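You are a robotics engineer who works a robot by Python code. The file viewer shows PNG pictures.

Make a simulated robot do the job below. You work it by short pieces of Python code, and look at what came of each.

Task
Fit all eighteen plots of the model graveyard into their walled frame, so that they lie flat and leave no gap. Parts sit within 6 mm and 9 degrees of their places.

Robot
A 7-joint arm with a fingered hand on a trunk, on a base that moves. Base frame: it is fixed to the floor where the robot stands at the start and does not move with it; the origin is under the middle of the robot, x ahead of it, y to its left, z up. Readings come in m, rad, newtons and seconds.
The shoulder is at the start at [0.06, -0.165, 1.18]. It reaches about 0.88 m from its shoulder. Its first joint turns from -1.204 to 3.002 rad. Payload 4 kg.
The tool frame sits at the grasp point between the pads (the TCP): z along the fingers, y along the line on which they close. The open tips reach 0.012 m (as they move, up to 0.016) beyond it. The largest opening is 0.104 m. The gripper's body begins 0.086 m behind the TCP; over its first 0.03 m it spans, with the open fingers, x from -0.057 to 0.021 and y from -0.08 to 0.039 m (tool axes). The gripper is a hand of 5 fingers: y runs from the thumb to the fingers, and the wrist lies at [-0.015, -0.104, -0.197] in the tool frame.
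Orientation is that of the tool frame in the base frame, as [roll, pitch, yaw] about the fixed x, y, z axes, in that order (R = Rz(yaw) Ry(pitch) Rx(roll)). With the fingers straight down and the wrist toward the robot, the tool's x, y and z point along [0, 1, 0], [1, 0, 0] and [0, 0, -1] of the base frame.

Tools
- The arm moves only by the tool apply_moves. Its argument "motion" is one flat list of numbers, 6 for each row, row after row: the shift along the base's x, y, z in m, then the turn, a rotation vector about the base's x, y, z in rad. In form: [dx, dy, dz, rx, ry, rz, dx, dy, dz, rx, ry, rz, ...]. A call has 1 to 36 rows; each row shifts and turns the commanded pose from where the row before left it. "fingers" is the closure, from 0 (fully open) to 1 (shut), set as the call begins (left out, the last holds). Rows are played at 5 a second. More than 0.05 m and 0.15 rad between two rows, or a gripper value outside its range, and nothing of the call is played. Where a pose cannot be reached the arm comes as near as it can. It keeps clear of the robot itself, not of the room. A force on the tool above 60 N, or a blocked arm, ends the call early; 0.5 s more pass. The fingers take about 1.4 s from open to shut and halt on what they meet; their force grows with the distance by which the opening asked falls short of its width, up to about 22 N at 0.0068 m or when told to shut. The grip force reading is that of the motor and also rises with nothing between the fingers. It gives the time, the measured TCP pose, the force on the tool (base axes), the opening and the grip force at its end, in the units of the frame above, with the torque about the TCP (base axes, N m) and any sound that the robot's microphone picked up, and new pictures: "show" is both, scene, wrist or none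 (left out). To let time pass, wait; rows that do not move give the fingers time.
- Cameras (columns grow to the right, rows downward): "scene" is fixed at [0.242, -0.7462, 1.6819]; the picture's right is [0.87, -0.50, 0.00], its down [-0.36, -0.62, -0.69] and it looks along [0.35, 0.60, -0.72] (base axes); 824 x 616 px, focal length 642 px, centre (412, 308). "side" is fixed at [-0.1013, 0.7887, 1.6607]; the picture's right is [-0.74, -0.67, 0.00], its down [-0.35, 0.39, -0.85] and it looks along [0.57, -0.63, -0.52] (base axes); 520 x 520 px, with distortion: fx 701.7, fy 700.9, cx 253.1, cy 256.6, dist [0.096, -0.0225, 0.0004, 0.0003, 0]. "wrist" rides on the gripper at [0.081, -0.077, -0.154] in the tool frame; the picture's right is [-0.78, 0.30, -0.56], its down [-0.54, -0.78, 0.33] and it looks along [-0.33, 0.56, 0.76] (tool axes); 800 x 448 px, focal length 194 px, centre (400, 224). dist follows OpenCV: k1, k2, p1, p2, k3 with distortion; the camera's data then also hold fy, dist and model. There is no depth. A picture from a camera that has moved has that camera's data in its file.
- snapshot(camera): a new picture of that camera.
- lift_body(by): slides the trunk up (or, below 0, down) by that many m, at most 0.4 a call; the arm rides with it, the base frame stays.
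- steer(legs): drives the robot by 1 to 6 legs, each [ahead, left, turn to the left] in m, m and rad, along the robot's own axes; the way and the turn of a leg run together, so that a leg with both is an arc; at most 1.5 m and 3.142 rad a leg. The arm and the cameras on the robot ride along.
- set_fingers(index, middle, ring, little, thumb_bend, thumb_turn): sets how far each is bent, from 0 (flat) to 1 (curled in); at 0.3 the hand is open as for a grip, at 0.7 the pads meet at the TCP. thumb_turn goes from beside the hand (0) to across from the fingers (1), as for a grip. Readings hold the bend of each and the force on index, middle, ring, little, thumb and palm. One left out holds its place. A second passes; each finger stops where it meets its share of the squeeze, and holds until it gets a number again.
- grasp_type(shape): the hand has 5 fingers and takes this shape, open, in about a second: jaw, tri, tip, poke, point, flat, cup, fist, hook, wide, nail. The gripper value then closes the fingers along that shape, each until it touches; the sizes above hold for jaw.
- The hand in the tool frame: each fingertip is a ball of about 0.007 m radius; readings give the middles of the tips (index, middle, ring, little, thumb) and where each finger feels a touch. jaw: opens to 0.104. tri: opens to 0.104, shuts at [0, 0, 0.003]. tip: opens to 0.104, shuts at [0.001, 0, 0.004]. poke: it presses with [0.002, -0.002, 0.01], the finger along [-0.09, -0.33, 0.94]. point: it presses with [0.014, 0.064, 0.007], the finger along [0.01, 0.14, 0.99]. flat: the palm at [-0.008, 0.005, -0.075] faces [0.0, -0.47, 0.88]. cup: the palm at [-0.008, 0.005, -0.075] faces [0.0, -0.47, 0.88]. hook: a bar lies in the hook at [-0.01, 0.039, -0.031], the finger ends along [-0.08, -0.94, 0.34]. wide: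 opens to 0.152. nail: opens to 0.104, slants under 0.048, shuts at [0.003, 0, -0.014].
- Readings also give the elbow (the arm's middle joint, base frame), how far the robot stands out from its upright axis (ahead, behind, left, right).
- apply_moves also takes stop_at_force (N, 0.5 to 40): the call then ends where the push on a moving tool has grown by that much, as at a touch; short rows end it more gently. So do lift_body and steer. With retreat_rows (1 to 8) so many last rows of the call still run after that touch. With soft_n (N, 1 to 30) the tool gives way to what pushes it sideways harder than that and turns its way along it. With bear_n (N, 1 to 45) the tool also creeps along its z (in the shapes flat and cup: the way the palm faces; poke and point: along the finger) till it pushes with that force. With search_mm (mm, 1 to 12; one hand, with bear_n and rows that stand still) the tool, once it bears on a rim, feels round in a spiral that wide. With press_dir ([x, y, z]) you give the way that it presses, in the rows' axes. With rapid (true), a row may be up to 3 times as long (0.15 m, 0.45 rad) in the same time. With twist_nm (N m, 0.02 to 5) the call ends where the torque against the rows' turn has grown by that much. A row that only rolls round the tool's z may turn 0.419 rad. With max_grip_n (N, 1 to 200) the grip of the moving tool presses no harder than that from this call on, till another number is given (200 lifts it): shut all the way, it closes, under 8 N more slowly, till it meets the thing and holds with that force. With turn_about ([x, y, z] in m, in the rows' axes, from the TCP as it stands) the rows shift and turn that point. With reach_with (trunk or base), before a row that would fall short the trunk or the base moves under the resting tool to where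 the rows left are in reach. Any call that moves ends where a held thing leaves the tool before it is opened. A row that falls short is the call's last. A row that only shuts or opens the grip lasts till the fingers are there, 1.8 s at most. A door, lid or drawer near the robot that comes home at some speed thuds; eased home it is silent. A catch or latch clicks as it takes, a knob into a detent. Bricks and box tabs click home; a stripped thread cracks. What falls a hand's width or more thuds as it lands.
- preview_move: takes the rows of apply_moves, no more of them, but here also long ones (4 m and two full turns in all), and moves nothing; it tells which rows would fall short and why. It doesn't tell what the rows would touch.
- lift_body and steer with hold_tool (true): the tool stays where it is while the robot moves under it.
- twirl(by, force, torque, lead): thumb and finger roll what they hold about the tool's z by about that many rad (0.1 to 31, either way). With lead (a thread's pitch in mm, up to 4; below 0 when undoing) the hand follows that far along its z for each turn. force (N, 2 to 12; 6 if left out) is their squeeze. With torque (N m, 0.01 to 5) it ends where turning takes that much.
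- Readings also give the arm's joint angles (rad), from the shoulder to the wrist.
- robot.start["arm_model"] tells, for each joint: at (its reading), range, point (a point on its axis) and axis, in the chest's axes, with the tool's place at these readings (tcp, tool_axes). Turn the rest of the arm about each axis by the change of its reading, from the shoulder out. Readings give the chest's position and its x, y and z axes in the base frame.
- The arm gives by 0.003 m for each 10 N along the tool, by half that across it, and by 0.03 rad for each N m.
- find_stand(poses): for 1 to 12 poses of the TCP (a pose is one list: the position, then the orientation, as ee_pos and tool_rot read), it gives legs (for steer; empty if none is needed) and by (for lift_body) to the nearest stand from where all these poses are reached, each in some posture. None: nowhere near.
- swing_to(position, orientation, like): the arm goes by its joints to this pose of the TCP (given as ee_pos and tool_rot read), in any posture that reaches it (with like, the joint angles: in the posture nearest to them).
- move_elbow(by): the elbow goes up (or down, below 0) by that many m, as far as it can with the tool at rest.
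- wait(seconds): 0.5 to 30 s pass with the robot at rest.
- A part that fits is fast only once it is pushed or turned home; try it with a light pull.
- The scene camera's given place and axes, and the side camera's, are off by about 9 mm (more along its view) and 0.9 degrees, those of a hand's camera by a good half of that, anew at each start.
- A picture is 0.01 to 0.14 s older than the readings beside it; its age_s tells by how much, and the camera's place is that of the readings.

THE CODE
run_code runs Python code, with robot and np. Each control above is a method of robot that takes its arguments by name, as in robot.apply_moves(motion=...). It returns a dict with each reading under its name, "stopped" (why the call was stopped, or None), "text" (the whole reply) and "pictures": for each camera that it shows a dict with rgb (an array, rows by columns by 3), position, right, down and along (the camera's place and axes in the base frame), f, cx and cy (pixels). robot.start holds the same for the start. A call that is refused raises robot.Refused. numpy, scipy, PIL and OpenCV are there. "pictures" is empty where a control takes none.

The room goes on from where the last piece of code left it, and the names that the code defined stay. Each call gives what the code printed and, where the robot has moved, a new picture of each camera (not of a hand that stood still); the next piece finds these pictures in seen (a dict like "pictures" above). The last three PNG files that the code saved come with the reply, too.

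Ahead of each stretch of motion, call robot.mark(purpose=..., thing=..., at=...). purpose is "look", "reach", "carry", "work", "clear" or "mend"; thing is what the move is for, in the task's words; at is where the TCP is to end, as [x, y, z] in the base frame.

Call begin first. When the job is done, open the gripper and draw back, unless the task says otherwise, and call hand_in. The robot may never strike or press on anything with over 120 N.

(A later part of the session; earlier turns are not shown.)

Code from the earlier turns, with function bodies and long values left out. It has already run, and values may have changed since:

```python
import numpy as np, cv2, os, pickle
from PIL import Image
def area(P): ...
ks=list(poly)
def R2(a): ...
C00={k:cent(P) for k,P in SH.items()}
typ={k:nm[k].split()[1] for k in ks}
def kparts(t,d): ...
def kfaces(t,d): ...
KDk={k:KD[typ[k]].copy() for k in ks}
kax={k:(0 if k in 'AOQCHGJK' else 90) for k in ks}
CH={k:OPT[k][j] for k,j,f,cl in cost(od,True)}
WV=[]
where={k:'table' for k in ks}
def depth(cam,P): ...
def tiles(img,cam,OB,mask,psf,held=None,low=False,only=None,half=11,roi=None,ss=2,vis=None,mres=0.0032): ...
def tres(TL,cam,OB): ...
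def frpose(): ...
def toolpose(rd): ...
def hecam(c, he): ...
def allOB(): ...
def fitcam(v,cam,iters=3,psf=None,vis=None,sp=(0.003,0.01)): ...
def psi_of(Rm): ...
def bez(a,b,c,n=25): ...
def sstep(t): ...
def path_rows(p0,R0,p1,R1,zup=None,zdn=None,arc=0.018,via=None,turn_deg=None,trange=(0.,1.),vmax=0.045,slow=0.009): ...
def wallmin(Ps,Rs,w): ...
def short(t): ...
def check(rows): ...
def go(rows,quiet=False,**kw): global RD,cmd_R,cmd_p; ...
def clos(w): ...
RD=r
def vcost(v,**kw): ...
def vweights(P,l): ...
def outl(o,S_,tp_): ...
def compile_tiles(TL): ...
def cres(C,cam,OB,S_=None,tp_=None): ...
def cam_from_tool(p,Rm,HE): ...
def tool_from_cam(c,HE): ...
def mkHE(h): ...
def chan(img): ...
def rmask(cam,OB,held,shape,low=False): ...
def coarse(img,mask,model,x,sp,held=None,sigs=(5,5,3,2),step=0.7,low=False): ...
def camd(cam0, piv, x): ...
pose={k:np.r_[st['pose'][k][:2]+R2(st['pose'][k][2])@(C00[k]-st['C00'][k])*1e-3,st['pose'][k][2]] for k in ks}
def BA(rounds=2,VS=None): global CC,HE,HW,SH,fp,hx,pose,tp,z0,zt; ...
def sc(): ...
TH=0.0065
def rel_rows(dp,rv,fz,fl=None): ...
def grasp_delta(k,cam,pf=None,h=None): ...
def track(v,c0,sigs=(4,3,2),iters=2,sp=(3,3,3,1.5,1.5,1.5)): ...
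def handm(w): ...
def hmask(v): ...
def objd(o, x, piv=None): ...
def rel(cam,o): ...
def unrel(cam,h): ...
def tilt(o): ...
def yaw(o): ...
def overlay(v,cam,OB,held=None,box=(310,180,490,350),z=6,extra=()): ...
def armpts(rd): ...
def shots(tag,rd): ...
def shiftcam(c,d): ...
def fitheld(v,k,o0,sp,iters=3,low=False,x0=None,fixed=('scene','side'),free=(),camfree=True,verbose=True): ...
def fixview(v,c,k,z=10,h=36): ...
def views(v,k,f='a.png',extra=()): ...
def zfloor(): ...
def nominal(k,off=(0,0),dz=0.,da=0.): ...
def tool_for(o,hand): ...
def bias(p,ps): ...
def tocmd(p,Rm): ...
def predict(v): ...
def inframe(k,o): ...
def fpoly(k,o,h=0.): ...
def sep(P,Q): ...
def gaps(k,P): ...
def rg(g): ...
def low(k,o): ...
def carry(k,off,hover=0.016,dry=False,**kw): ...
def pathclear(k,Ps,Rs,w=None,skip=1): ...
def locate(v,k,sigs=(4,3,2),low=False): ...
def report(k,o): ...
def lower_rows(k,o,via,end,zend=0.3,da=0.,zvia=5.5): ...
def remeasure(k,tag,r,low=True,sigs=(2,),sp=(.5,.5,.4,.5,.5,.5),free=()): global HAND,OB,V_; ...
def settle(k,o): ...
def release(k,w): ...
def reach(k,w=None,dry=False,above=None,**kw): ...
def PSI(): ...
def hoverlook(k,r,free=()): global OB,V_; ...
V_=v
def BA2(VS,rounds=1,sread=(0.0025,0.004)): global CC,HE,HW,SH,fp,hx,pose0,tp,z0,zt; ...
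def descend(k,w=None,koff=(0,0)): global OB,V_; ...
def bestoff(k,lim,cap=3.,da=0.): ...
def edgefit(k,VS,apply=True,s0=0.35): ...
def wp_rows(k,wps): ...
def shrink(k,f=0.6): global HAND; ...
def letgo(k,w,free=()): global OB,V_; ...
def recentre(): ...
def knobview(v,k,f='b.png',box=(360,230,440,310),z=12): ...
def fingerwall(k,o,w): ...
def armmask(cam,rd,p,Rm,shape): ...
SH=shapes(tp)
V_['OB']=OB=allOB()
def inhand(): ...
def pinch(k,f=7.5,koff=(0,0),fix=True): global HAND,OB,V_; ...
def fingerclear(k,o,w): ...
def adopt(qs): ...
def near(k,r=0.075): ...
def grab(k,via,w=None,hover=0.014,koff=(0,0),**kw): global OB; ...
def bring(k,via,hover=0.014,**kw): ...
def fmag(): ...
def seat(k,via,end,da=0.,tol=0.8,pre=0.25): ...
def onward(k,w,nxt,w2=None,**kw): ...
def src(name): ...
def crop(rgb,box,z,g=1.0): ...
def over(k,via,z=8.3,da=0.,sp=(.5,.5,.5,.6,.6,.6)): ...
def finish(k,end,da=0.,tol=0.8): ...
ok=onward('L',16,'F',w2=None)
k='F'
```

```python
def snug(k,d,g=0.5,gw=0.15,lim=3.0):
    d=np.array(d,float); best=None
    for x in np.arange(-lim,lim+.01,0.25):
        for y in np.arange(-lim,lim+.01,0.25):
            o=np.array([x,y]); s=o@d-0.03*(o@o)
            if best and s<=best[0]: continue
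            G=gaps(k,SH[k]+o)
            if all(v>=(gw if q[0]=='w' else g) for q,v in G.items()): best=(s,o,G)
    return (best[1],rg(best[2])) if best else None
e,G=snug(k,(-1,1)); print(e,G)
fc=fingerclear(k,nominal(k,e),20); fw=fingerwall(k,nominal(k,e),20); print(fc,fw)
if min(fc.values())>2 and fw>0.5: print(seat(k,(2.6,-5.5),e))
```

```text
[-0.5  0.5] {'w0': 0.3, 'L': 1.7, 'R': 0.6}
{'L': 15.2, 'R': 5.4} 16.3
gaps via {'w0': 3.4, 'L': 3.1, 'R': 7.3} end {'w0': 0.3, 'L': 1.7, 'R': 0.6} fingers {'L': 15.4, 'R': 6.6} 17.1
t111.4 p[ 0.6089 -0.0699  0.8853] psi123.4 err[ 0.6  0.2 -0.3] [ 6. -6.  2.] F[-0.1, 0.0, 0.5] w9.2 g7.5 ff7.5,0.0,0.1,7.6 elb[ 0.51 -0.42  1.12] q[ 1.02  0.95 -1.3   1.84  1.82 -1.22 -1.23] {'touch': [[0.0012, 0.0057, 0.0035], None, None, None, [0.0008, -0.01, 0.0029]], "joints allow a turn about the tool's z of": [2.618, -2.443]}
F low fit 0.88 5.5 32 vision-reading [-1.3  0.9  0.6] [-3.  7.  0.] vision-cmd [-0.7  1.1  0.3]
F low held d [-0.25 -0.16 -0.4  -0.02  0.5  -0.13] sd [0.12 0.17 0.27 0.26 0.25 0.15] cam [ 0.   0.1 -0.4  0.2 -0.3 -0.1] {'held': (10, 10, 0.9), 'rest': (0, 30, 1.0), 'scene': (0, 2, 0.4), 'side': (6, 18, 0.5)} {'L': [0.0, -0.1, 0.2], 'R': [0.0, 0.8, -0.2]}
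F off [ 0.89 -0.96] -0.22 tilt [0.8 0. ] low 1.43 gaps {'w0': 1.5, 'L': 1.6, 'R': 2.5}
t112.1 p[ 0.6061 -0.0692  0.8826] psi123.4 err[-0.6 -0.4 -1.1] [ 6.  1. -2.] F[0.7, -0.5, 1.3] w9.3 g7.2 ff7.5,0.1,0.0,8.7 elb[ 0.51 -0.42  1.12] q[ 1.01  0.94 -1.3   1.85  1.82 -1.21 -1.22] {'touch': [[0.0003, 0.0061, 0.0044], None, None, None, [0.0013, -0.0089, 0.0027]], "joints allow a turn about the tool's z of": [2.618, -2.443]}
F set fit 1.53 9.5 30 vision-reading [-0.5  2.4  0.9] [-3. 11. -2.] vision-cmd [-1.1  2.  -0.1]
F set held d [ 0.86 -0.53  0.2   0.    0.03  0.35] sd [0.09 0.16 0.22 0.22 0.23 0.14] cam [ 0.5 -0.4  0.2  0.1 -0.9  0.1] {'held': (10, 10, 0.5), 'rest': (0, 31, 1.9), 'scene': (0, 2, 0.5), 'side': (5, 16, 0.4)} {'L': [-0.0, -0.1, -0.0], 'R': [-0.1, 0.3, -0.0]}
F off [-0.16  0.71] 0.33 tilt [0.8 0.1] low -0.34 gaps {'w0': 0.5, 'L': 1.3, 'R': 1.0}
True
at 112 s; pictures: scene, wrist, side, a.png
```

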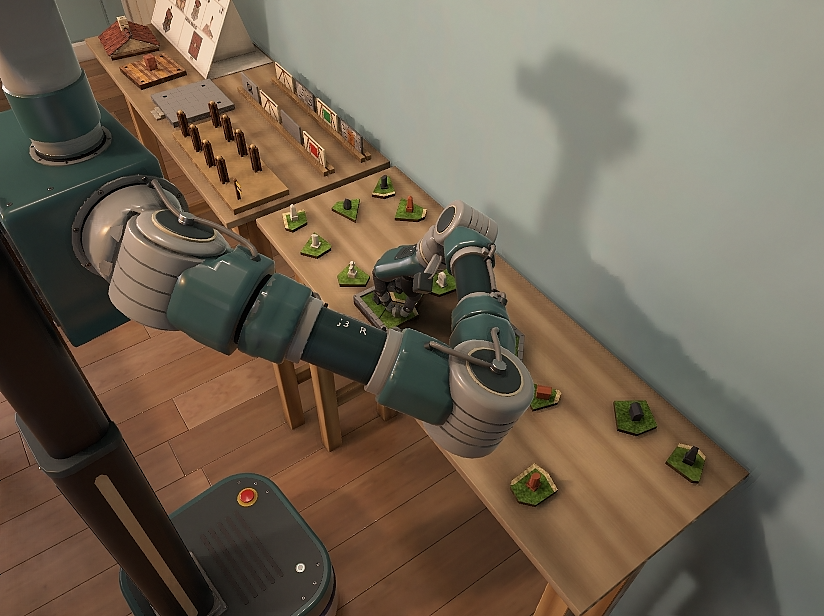

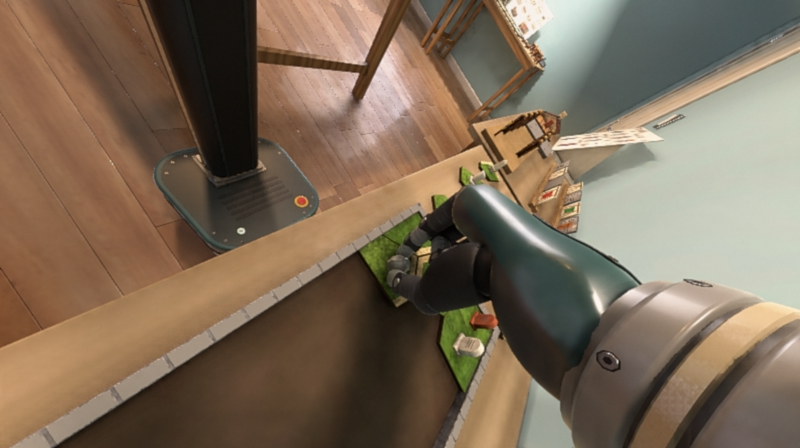

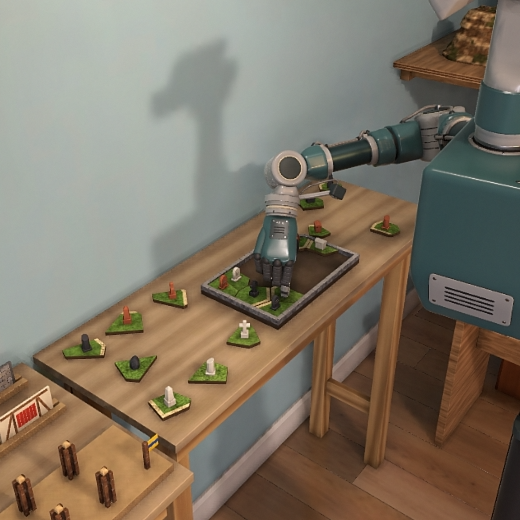

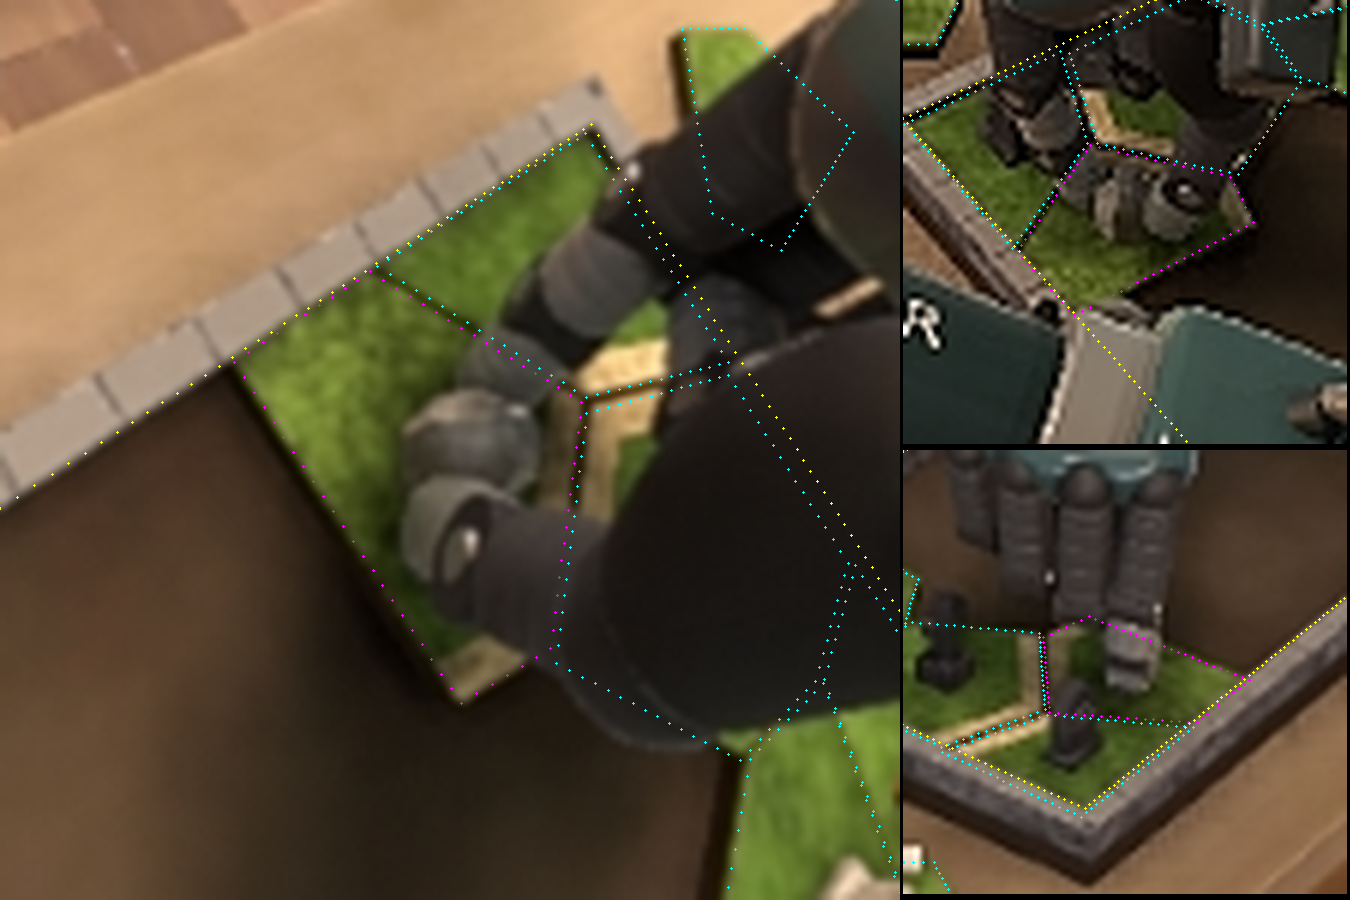

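```python
def prep(k):
    V_['OB']=OB; knobview(V_,k,'c.png'); print(CH[k])
    for lim in (3,5,8): print(lim,bestoff(k,lim))
    print(SH[k].round(1),C00[k])
CH['C']['h']=26
ok=onward('F',22,'C'); k='C'; print(ok); prep(k)
```

```text
t113.6 p[ 0.6061 -0.0693  0.8835] psi123.4 err[-0.6 -0.5 -0.2] [ 6.  1. -2.] F[-0.4, 0.1, 0.3] w23.1 g0.1 ff0.1,0.0,0.0,0.1 elb[ 0.51 -0.41  1.12] q[ 1.01  0.94 -1.3   1.85  1.82 -1.21 -1.22] {'mean force': [0.51, -0.16, 1.14], "joints allow a turn about the tool's z of": [2.618, -2.443]}
F open fit 1.0 6.6 38 vision-reading [-0.5  1.6  0.2] [-4.  6. -0.] vision-cmd [-1.1  1.1  0. ]
F open held d [0. 0. 0. 0. 0. 0.] sd [1. 1. 1. 1. 1. 1.] cam [-0.   0.  -0.7  0.6 -0.3 -0. ] {'rest': (0, 37, 0.9), 'scene': (0, 2, 0.4), 'side': (0, 16, 0.4)} {'F': [0.1, -0.4, -0.0], 'L': [-0.0, 0.2, -0.3], 'R': [0.1, -0.2, 0.0]}
F off [-0.14  0.34] 0.24 tilt [0. 0.] low 0.0 gaps {'w0': 0.6, 'L': 1.3, 'R': 1.5}
L off [ 0.85 -0.66] -0.43 tilt [0. 0.] low 0.0 gaps {'w4': 1.4, 'D': 1.9, 'F': 1.3, 'M': 1.3, 'R': 2.4}
R off [0.07 0.96] -0.43 tilt [0. 0.] low 0.0 gaps {'w0': 0.6, 'w4': -0.4, 'F': 1.5, 'L': 2.4}
24 rows; wall 44 clear (12.5, 'C') 
t118.9 p[0.7729 0.07   0.9096] psi-34.8 err[-0.1  1.  -1. ] [-5. -0. -1.] F[-0.2, -0.7, 0.3] w22.7 g0.1 ff0.1,0.0,0.0,0.0 elb[ 0.58 -0.18  1.08] q[ 1.08  0.22 -1.25  1.44  0.43 -1.88  1.78] {"joints allow a turn about the tool's z of": [1.396, -3.316]}
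C hover fit 1.65 6.2 56 vision-reading [ 1.1 -1.3 -0.7] [6. 5. 0.] vision-cmd [ 1.1 -0.3 -1.6]
C hover held d [0. 0. 0. 0. 0. 0.] sd [1. 1. 1. 1. 1. 1.] cam [-0.  -0.  -0.   0.  -0.  -0.1] {'rest': (0, 56, 1.7)} {'C': [0.2, -0.0, 0.1]}
to go [ -0.6   0.9 -19.7] [-3. -5.  5.]
True
{'pf': 90, 'pick': np.float64(-34.47902421206713), 'w': 6.2, 'h': 26, 'pen': np.float64(0.859413569675625), 'cl': {'F': np.float64(18.73716032426566), 'I': np.float64(18.052493514327697), 'K': np.float64(35.58828893135382), 'N': np.float64(30.351573004146317), 'P': np.float64(52.53779591998091), 'Q': np.float64(46.37565770582397)}, 'wc': np.float64(40.18275596769951), 'd': (np.float64(0.5395368558792109), np.float64(0.374258669147764))}
3 ((2.25, -1.5), {'w0': 3.0, 'F': 3.0})
5 ((2.25, -1.5), {'w0': 3.0, 'F': 3.0})
8 ((2.25, -1.5), {'w0': 3.0, 'F': 3.0})
[[   0.7  -91.9]
 [   0.7 -110. ]
 [  55.2 -146.5]
 [  62.9 -141.4]
 [  66.1  -95.2]
 [  63.4  -90.8]] [  37.94680719 -112.27526417]
at 119 s; pictures: scene, wrist, side, b.png, a.png, c.png
```

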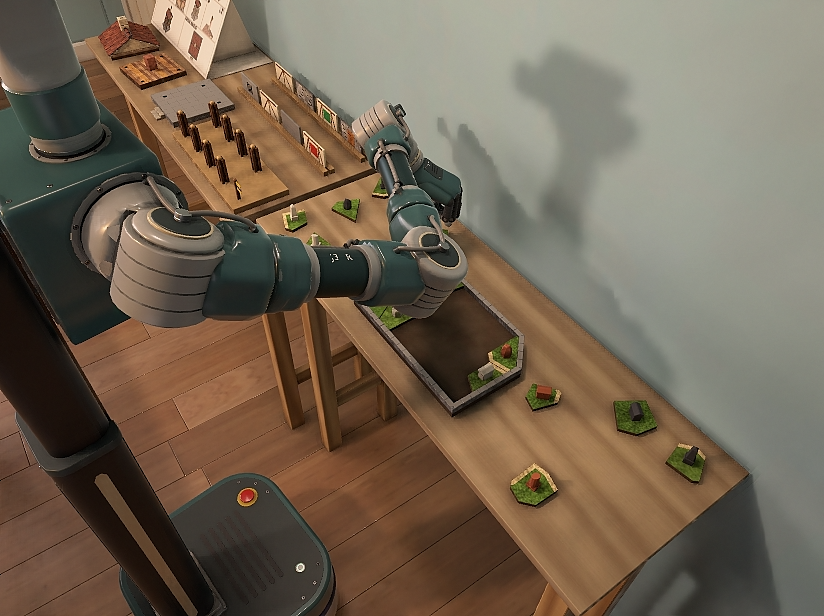

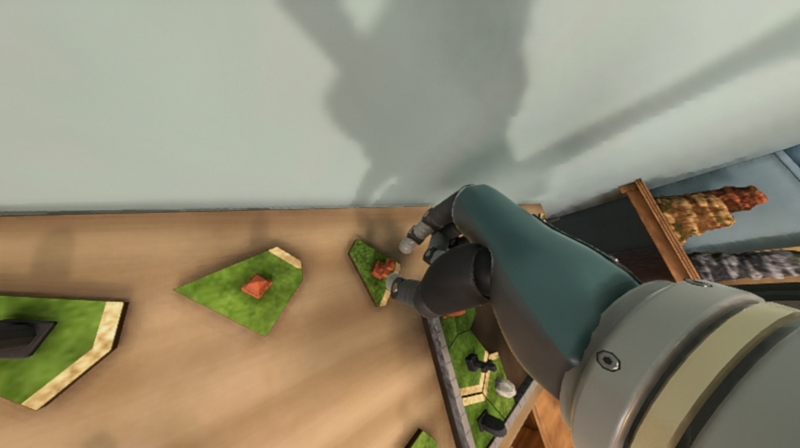

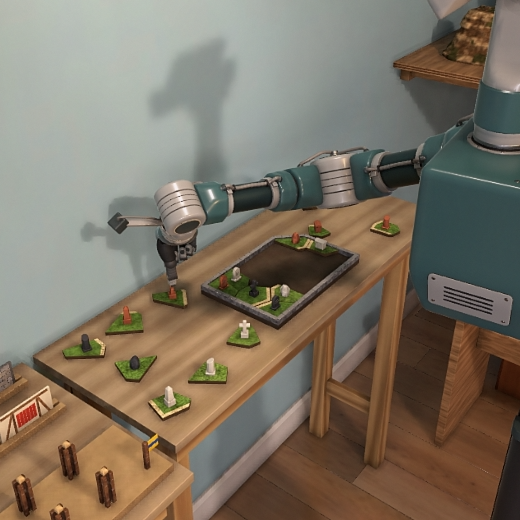

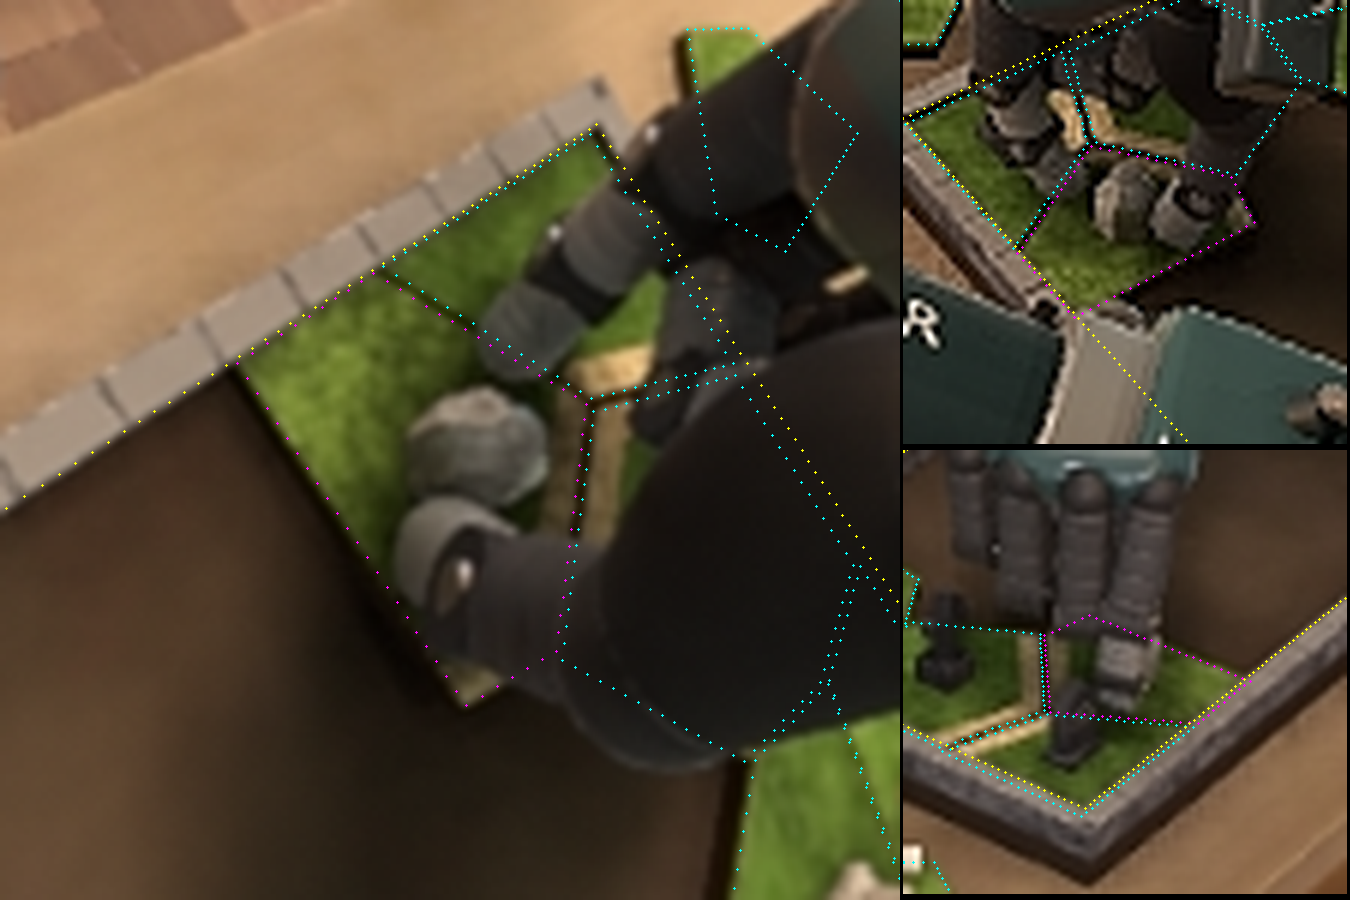

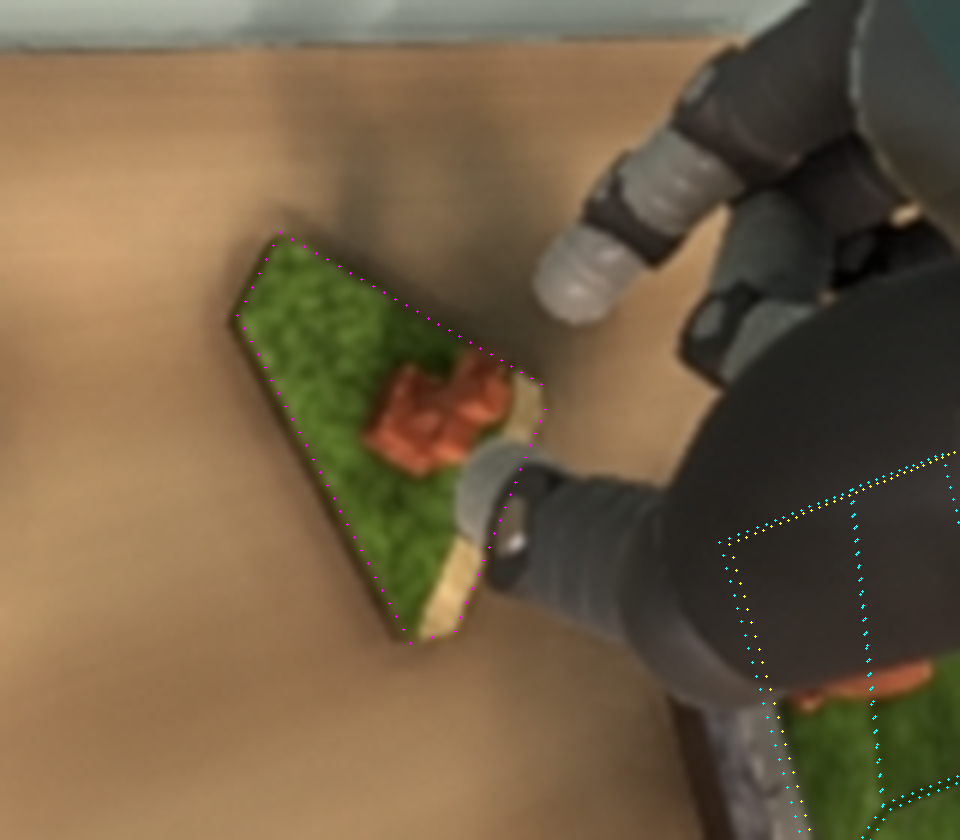

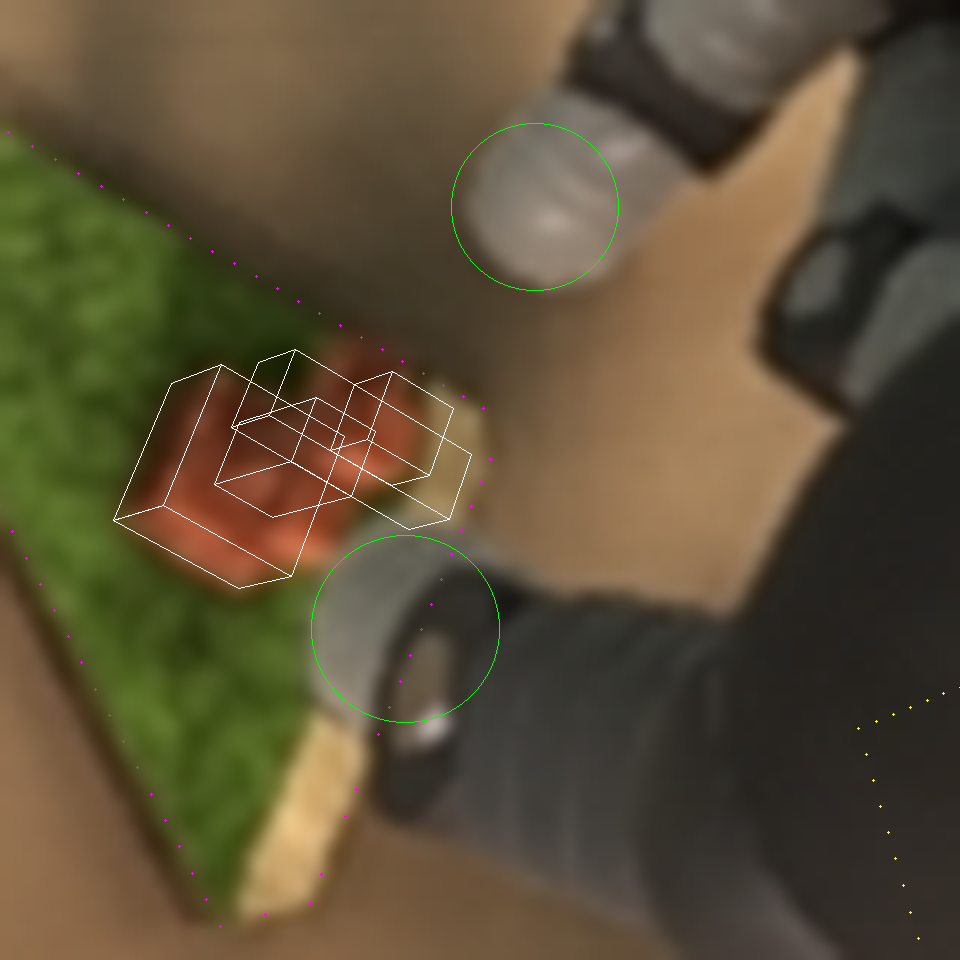

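```python
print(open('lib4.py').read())
for n in ['kverts','scene_faces','tiles','tres']: print(src(n)[1])
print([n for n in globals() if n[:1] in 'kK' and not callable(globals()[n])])
print(len(WV),[v.get('tag') for v in WV][-12:], list(WV[-1].keys()))
```

```text
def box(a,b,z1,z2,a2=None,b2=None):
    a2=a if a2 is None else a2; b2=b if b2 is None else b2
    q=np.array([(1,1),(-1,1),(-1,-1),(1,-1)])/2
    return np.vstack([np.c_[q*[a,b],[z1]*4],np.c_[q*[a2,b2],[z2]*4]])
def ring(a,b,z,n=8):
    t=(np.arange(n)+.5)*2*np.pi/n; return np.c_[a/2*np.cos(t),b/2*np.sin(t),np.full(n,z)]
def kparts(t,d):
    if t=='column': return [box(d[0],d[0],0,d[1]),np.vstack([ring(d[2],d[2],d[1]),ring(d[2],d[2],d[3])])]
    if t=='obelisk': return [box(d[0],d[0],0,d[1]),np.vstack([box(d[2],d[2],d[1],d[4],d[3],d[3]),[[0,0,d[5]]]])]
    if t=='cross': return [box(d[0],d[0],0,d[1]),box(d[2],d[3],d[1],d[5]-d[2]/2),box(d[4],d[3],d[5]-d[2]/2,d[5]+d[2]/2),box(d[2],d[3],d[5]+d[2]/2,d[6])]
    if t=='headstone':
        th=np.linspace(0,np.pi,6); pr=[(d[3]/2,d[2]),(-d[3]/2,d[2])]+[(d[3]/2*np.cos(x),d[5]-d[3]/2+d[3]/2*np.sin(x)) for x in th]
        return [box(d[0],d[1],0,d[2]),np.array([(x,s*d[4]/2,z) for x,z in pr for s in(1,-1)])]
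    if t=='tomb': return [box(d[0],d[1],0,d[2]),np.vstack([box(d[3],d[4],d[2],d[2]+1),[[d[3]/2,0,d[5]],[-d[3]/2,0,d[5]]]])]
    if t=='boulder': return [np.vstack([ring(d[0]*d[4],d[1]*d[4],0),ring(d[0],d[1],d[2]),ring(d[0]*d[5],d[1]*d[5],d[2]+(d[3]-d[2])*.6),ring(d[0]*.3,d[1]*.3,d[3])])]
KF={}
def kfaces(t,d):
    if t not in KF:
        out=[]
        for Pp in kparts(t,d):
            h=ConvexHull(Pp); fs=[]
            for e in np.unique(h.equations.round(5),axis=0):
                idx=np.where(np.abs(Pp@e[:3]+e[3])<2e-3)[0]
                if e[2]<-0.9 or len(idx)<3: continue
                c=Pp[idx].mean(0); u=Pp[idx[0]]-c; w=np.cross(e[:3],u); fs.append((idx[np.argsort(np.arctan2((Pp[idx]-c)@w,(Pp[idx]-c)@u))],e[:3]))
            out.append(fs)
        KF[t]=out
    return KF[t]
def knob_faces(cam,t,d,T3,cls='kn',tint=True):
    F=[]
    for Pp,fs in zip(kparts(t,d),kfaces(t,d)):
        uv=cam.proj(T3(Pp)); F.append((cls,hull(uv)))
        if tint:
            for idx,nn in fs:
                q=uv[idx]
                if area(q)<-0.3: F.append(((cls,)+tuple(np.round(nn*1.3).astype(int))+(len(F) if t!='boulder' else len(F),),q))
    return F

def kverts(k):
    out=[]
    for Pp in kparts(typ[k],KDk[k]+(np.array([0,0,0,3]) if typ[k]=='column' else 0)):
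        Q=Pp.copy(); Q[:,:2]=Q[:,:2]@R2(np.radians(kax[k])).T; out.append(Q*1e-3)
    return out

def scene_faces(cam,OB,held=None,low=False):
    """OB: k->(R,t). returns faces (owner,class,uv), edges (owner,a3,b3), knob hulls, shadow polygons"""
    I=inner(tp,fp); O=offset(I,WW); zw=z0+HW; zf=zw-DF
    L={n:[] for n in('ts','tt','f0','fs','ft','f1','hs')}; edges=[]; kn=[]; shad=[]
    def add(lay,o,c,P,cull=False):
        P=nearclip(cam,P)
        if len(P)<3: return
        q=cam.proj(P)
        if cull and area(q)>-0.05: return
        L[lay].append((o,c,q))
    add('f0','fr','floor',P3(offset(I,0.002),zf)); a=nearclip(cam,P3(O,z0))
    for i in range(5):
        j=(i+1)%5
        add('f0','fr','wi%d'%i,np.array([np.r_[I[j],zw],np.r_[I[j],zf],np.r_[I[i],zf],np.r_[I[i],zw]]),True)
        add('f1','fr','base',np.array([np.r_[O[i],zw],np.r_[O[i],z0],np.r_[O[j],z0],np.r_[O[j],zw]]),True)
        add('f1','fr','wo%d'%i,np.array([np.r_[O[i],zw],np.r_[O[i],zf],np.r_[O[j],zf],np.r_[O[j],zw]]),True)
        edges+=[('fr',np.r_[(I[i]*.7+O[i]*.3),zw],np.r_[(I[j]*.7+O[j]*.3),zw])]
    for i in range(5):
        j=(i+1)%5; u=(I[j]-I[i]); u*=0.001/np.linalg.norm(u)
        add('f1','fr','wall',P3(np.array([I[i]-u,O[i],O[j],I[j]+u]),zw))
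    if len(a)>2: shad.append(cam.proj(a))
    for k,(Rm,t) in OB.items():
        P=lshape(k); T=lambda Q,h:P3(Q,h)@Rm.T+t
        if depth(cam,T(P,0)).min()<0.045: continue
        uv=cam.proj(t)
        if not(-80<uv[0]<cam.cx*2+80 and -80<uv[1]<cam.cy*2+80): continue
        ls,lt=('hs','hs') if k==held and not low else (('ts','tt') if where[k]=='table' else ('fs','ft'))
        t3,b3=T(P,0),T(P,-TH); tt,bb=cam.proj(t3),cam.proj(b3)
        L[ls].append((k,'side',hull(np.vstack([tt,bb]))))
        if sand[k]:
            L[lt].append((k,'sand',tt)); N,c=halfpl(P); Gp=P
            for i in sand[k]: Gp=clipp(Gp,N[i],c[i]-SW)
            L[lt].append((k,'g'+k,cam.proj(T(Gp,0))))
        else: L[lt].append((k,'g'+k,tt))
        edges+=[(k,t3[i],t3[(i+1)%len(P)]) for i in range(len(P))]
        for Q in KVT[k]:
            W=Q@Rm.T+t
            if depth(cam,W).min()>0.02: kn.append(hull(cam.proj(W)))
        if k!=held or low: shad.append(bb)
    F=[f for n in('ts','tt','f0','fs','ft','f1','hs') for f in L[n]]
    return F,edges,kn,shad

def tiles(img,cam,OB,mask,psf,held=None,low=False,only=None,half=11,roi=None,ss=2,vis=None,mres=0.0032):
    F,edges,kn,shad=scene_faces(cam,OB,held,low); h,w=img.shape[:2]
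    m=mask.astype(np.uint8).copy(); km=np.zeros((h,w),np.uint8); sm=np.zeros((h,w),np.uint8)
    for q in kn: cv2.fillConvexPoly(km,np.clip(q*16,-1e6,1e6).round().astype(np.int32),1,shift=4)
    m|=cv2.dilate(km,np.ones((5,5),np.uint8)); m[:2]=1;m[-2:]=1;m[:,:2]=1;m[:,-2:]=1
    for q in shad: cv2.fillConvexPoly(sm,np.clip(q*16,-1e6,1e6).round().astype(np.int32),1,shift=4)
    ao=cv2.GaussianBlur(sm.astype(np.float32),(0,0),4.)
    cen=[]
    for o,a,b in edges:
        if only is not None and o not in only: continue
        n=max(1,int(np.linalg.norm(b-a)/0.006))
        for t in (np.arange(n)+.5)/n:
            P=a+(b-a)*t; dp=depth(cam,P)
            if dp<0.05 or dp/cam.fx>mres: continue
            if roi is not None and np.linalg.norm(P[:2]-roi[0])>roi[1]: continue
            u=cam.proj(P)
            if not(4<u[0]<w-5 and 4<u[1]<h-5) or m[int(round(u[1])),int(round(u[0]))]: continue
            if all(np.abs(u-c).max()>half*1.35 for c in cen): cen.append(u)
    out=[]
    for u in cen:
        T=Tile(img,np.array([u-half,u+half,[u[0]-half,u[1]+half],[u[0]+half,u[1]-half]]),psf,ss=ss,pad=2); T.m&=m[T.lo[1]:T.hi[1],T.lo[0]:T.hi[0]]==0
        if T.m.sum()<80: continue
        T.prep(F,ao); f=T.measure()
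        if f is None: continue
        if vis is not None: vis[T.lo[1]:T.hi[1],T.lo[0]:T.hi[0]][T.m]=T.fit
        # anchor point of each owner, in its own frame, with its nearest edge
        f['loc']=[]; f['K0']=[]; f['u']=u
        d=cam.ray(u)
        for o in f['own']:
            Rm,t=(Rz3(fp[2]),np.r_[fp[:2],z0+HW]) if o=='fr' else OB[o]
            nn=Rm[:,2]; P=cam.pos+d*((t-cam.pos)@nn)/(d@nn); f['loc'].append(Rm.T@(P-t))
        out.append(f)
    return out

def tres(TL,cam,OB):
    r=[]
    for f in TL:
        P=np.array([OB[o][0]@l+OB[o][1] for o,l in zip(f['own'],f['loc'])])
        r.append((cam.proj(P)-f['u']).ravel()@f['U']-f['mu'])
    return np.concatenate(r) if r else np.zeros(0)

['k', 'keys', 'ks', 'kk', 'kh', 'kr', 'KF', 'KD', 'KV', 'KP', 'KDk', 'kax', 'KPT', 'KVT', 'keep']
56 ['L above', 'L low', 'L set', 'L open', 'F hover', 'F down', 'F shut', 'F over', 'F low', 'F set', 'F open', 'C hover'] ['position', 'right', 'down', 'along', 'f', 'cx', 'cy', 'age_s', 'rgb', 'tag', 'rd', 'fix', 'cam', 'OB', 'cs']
at 119 s; pictures: none, as the robot has not moved
```

```python
print({q:(typ[q],kax[q],np.round(KDk[q],1)) for q in ks})
from PIL import ImageDraw
def kdraw(v,q,half=22,z=7,d=None,ax=None,wire=True,g=0.7):
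    cam=v['cam']; Rm,t=v['OB'][q]; d=KDk[q] if d is None else d; ax=kax[q] if ax is None else ax
    c=cam.proj(t+Rm[:,2]*0.015); s=cam.fx/depth(cam,t); h=int(np.ceil(half*1e-3*s)); x0,y0=int(c[0])-h,int(c[1])-h; Z=300/(2*h)
    a=np.asarray(v['rgb']).astype(float)/255; im=Image.fromarray((a**g*255).astype(np.uint8)).crop((x0,y0,x0+2*h,y0+2*h)).resize((300,300),Image.BICUBIC); D=ImageDraw.Draw(im)
    if wire:
        for Pp,fs_ in zip(kparts(typ[q],d),kfaces(typ[q],KDk[q])):
            Q=Pp.copy(); Q[:,:2]=Q[:,:2]@R2(np.radians(ax)).T; uv=cam.proj(Q*1e-3@Rm.T+t)
            for idx,nn in fs_:
                if area(uv[idx])<0:
                    p=(uv[idx]+0.5-[x0,y0])*Z; D.line([tuple(x) for x in p]+[tuple(p[0])],fill=(0,255,255))
    D.text((3,3),q+' '+v['tag'],fill='yellow'); return im
def bestviews(q,n=4):
    sc_=[]
    for v in WV:
        if 'OB' not in v or q not in v['OB']: continue
        cam=v['cam']; t=v['OB'][q][1]+[0,0,.015]; dp=depth(cam,t)
        if dp<0.05: continue
        u=cam.proj(t)
        if not(15<u[0]<785 and 15<u[1]<433) or hmask(v)[int(u[1]),int(u[0])]: continue
        if np.linalg.norm(v['OB'][q][1][:2]-pose[q][:2])>0.01: continue
        sc_.append((dp,v))
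    sc_.sort(key=lambda x:x[0]); out=[]
    for dp,v in sc_:
        if all(np.linalg.norm(v['cam'].pos-u['cam'].pos)>0.04 for u in out): out.append(v)
    return out[:n]
rest=[q for q in ks if where[q]=='table']; print(rest)
for f,qs in (('a.png',['C','P','G','K']),('b.png',['N','B','H','I']),('c.png',['O','A','Q'])):
    im=Image.new('RGB',(1800,300*len(qs)))
    for i,q in enumerate(qs):
        for j,v in enumerate(bestviews(q,3)):
            im.paste(kdraw(v,q,wire=False),(600*j,300*i)); im.paste(kdraw(v,q),(600*j+300,300*i))
    im.save(f)
```

```text
{'A': ('column', 0, array([15.2,  4.3, 12.3, 27.8])), 'B': ('obelisk', 90, array([13.3, 10.3, 12.1,  7.6, 32.4, 39.2])), 'C': ('cross', 0, array([14.1, 10. ,  6.5,  6.2, 19. , 27.1, 36.3])), 'D': ('headstone', 90, array([18.7, 10.7,  3.2, 17.5,  6.4, 26.8])), 'E': ('boulder', 30.271711694798057, array([19.2, 16.1,  7.7, 20.6,  0.9,  0.9])), 'F': ('boulder', 106.3287823885446, array([16.9, 17.3,  6.3, 21.9,  0.9,  0.9])), 'G': ('tomb', 0, array([20. , 12.7, 16.1, 22.7, 14.8, 21.5])), 'H': ('obelisk', 0, array([13.3, 10.3, 12.1,  7.6, 32.4, 39.2])), 'I': ('boulder', 127.2621020685958, array([17.1, 16.3,  8.2, 22.7,  1. ,  1. ])), 'J': ('tomb', 0, array([20. , 12.7, 16.1, 22.7, 14.8, 21.5])), 'K': ('tomb', 0, array([20. , 12.7, 16.1, 22.7, 14.8, 21.5])), 'L': ('cross', 90, array([14.1, 10. ,  6.5,  6.2, 19. , 27.1, 36.3])), 'M': ('headstone', 90, array([18.7, 10.7,  3.2, 17.5,  6.4, 26.8])), 'N': ('obelisk', 90, array([13.3, 10.3, 12.1,  7.6, 32.4, 39.2])), 'O': ('column', 0, array([15.2,  4.3, 12.3, 27.8])), 'P': ('cross', 90, array([14.1, 10. ,  6.5,  6.2, 19. , 27.1, 36.3])), 'Q': ('column', 0, array([15.2,  4.3, 12.3, 27.8])), 'R': ('headstone', 90, array([18.7, 10.7,  3.2, 17.5,  6.4, 26.8]))}
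['A', 'B', 'C', 'G', 'H', 'I', 'K', 'N', 'O', 'P', 'Q']
at 119 s; pictures: a.png, b.png, c.png
```

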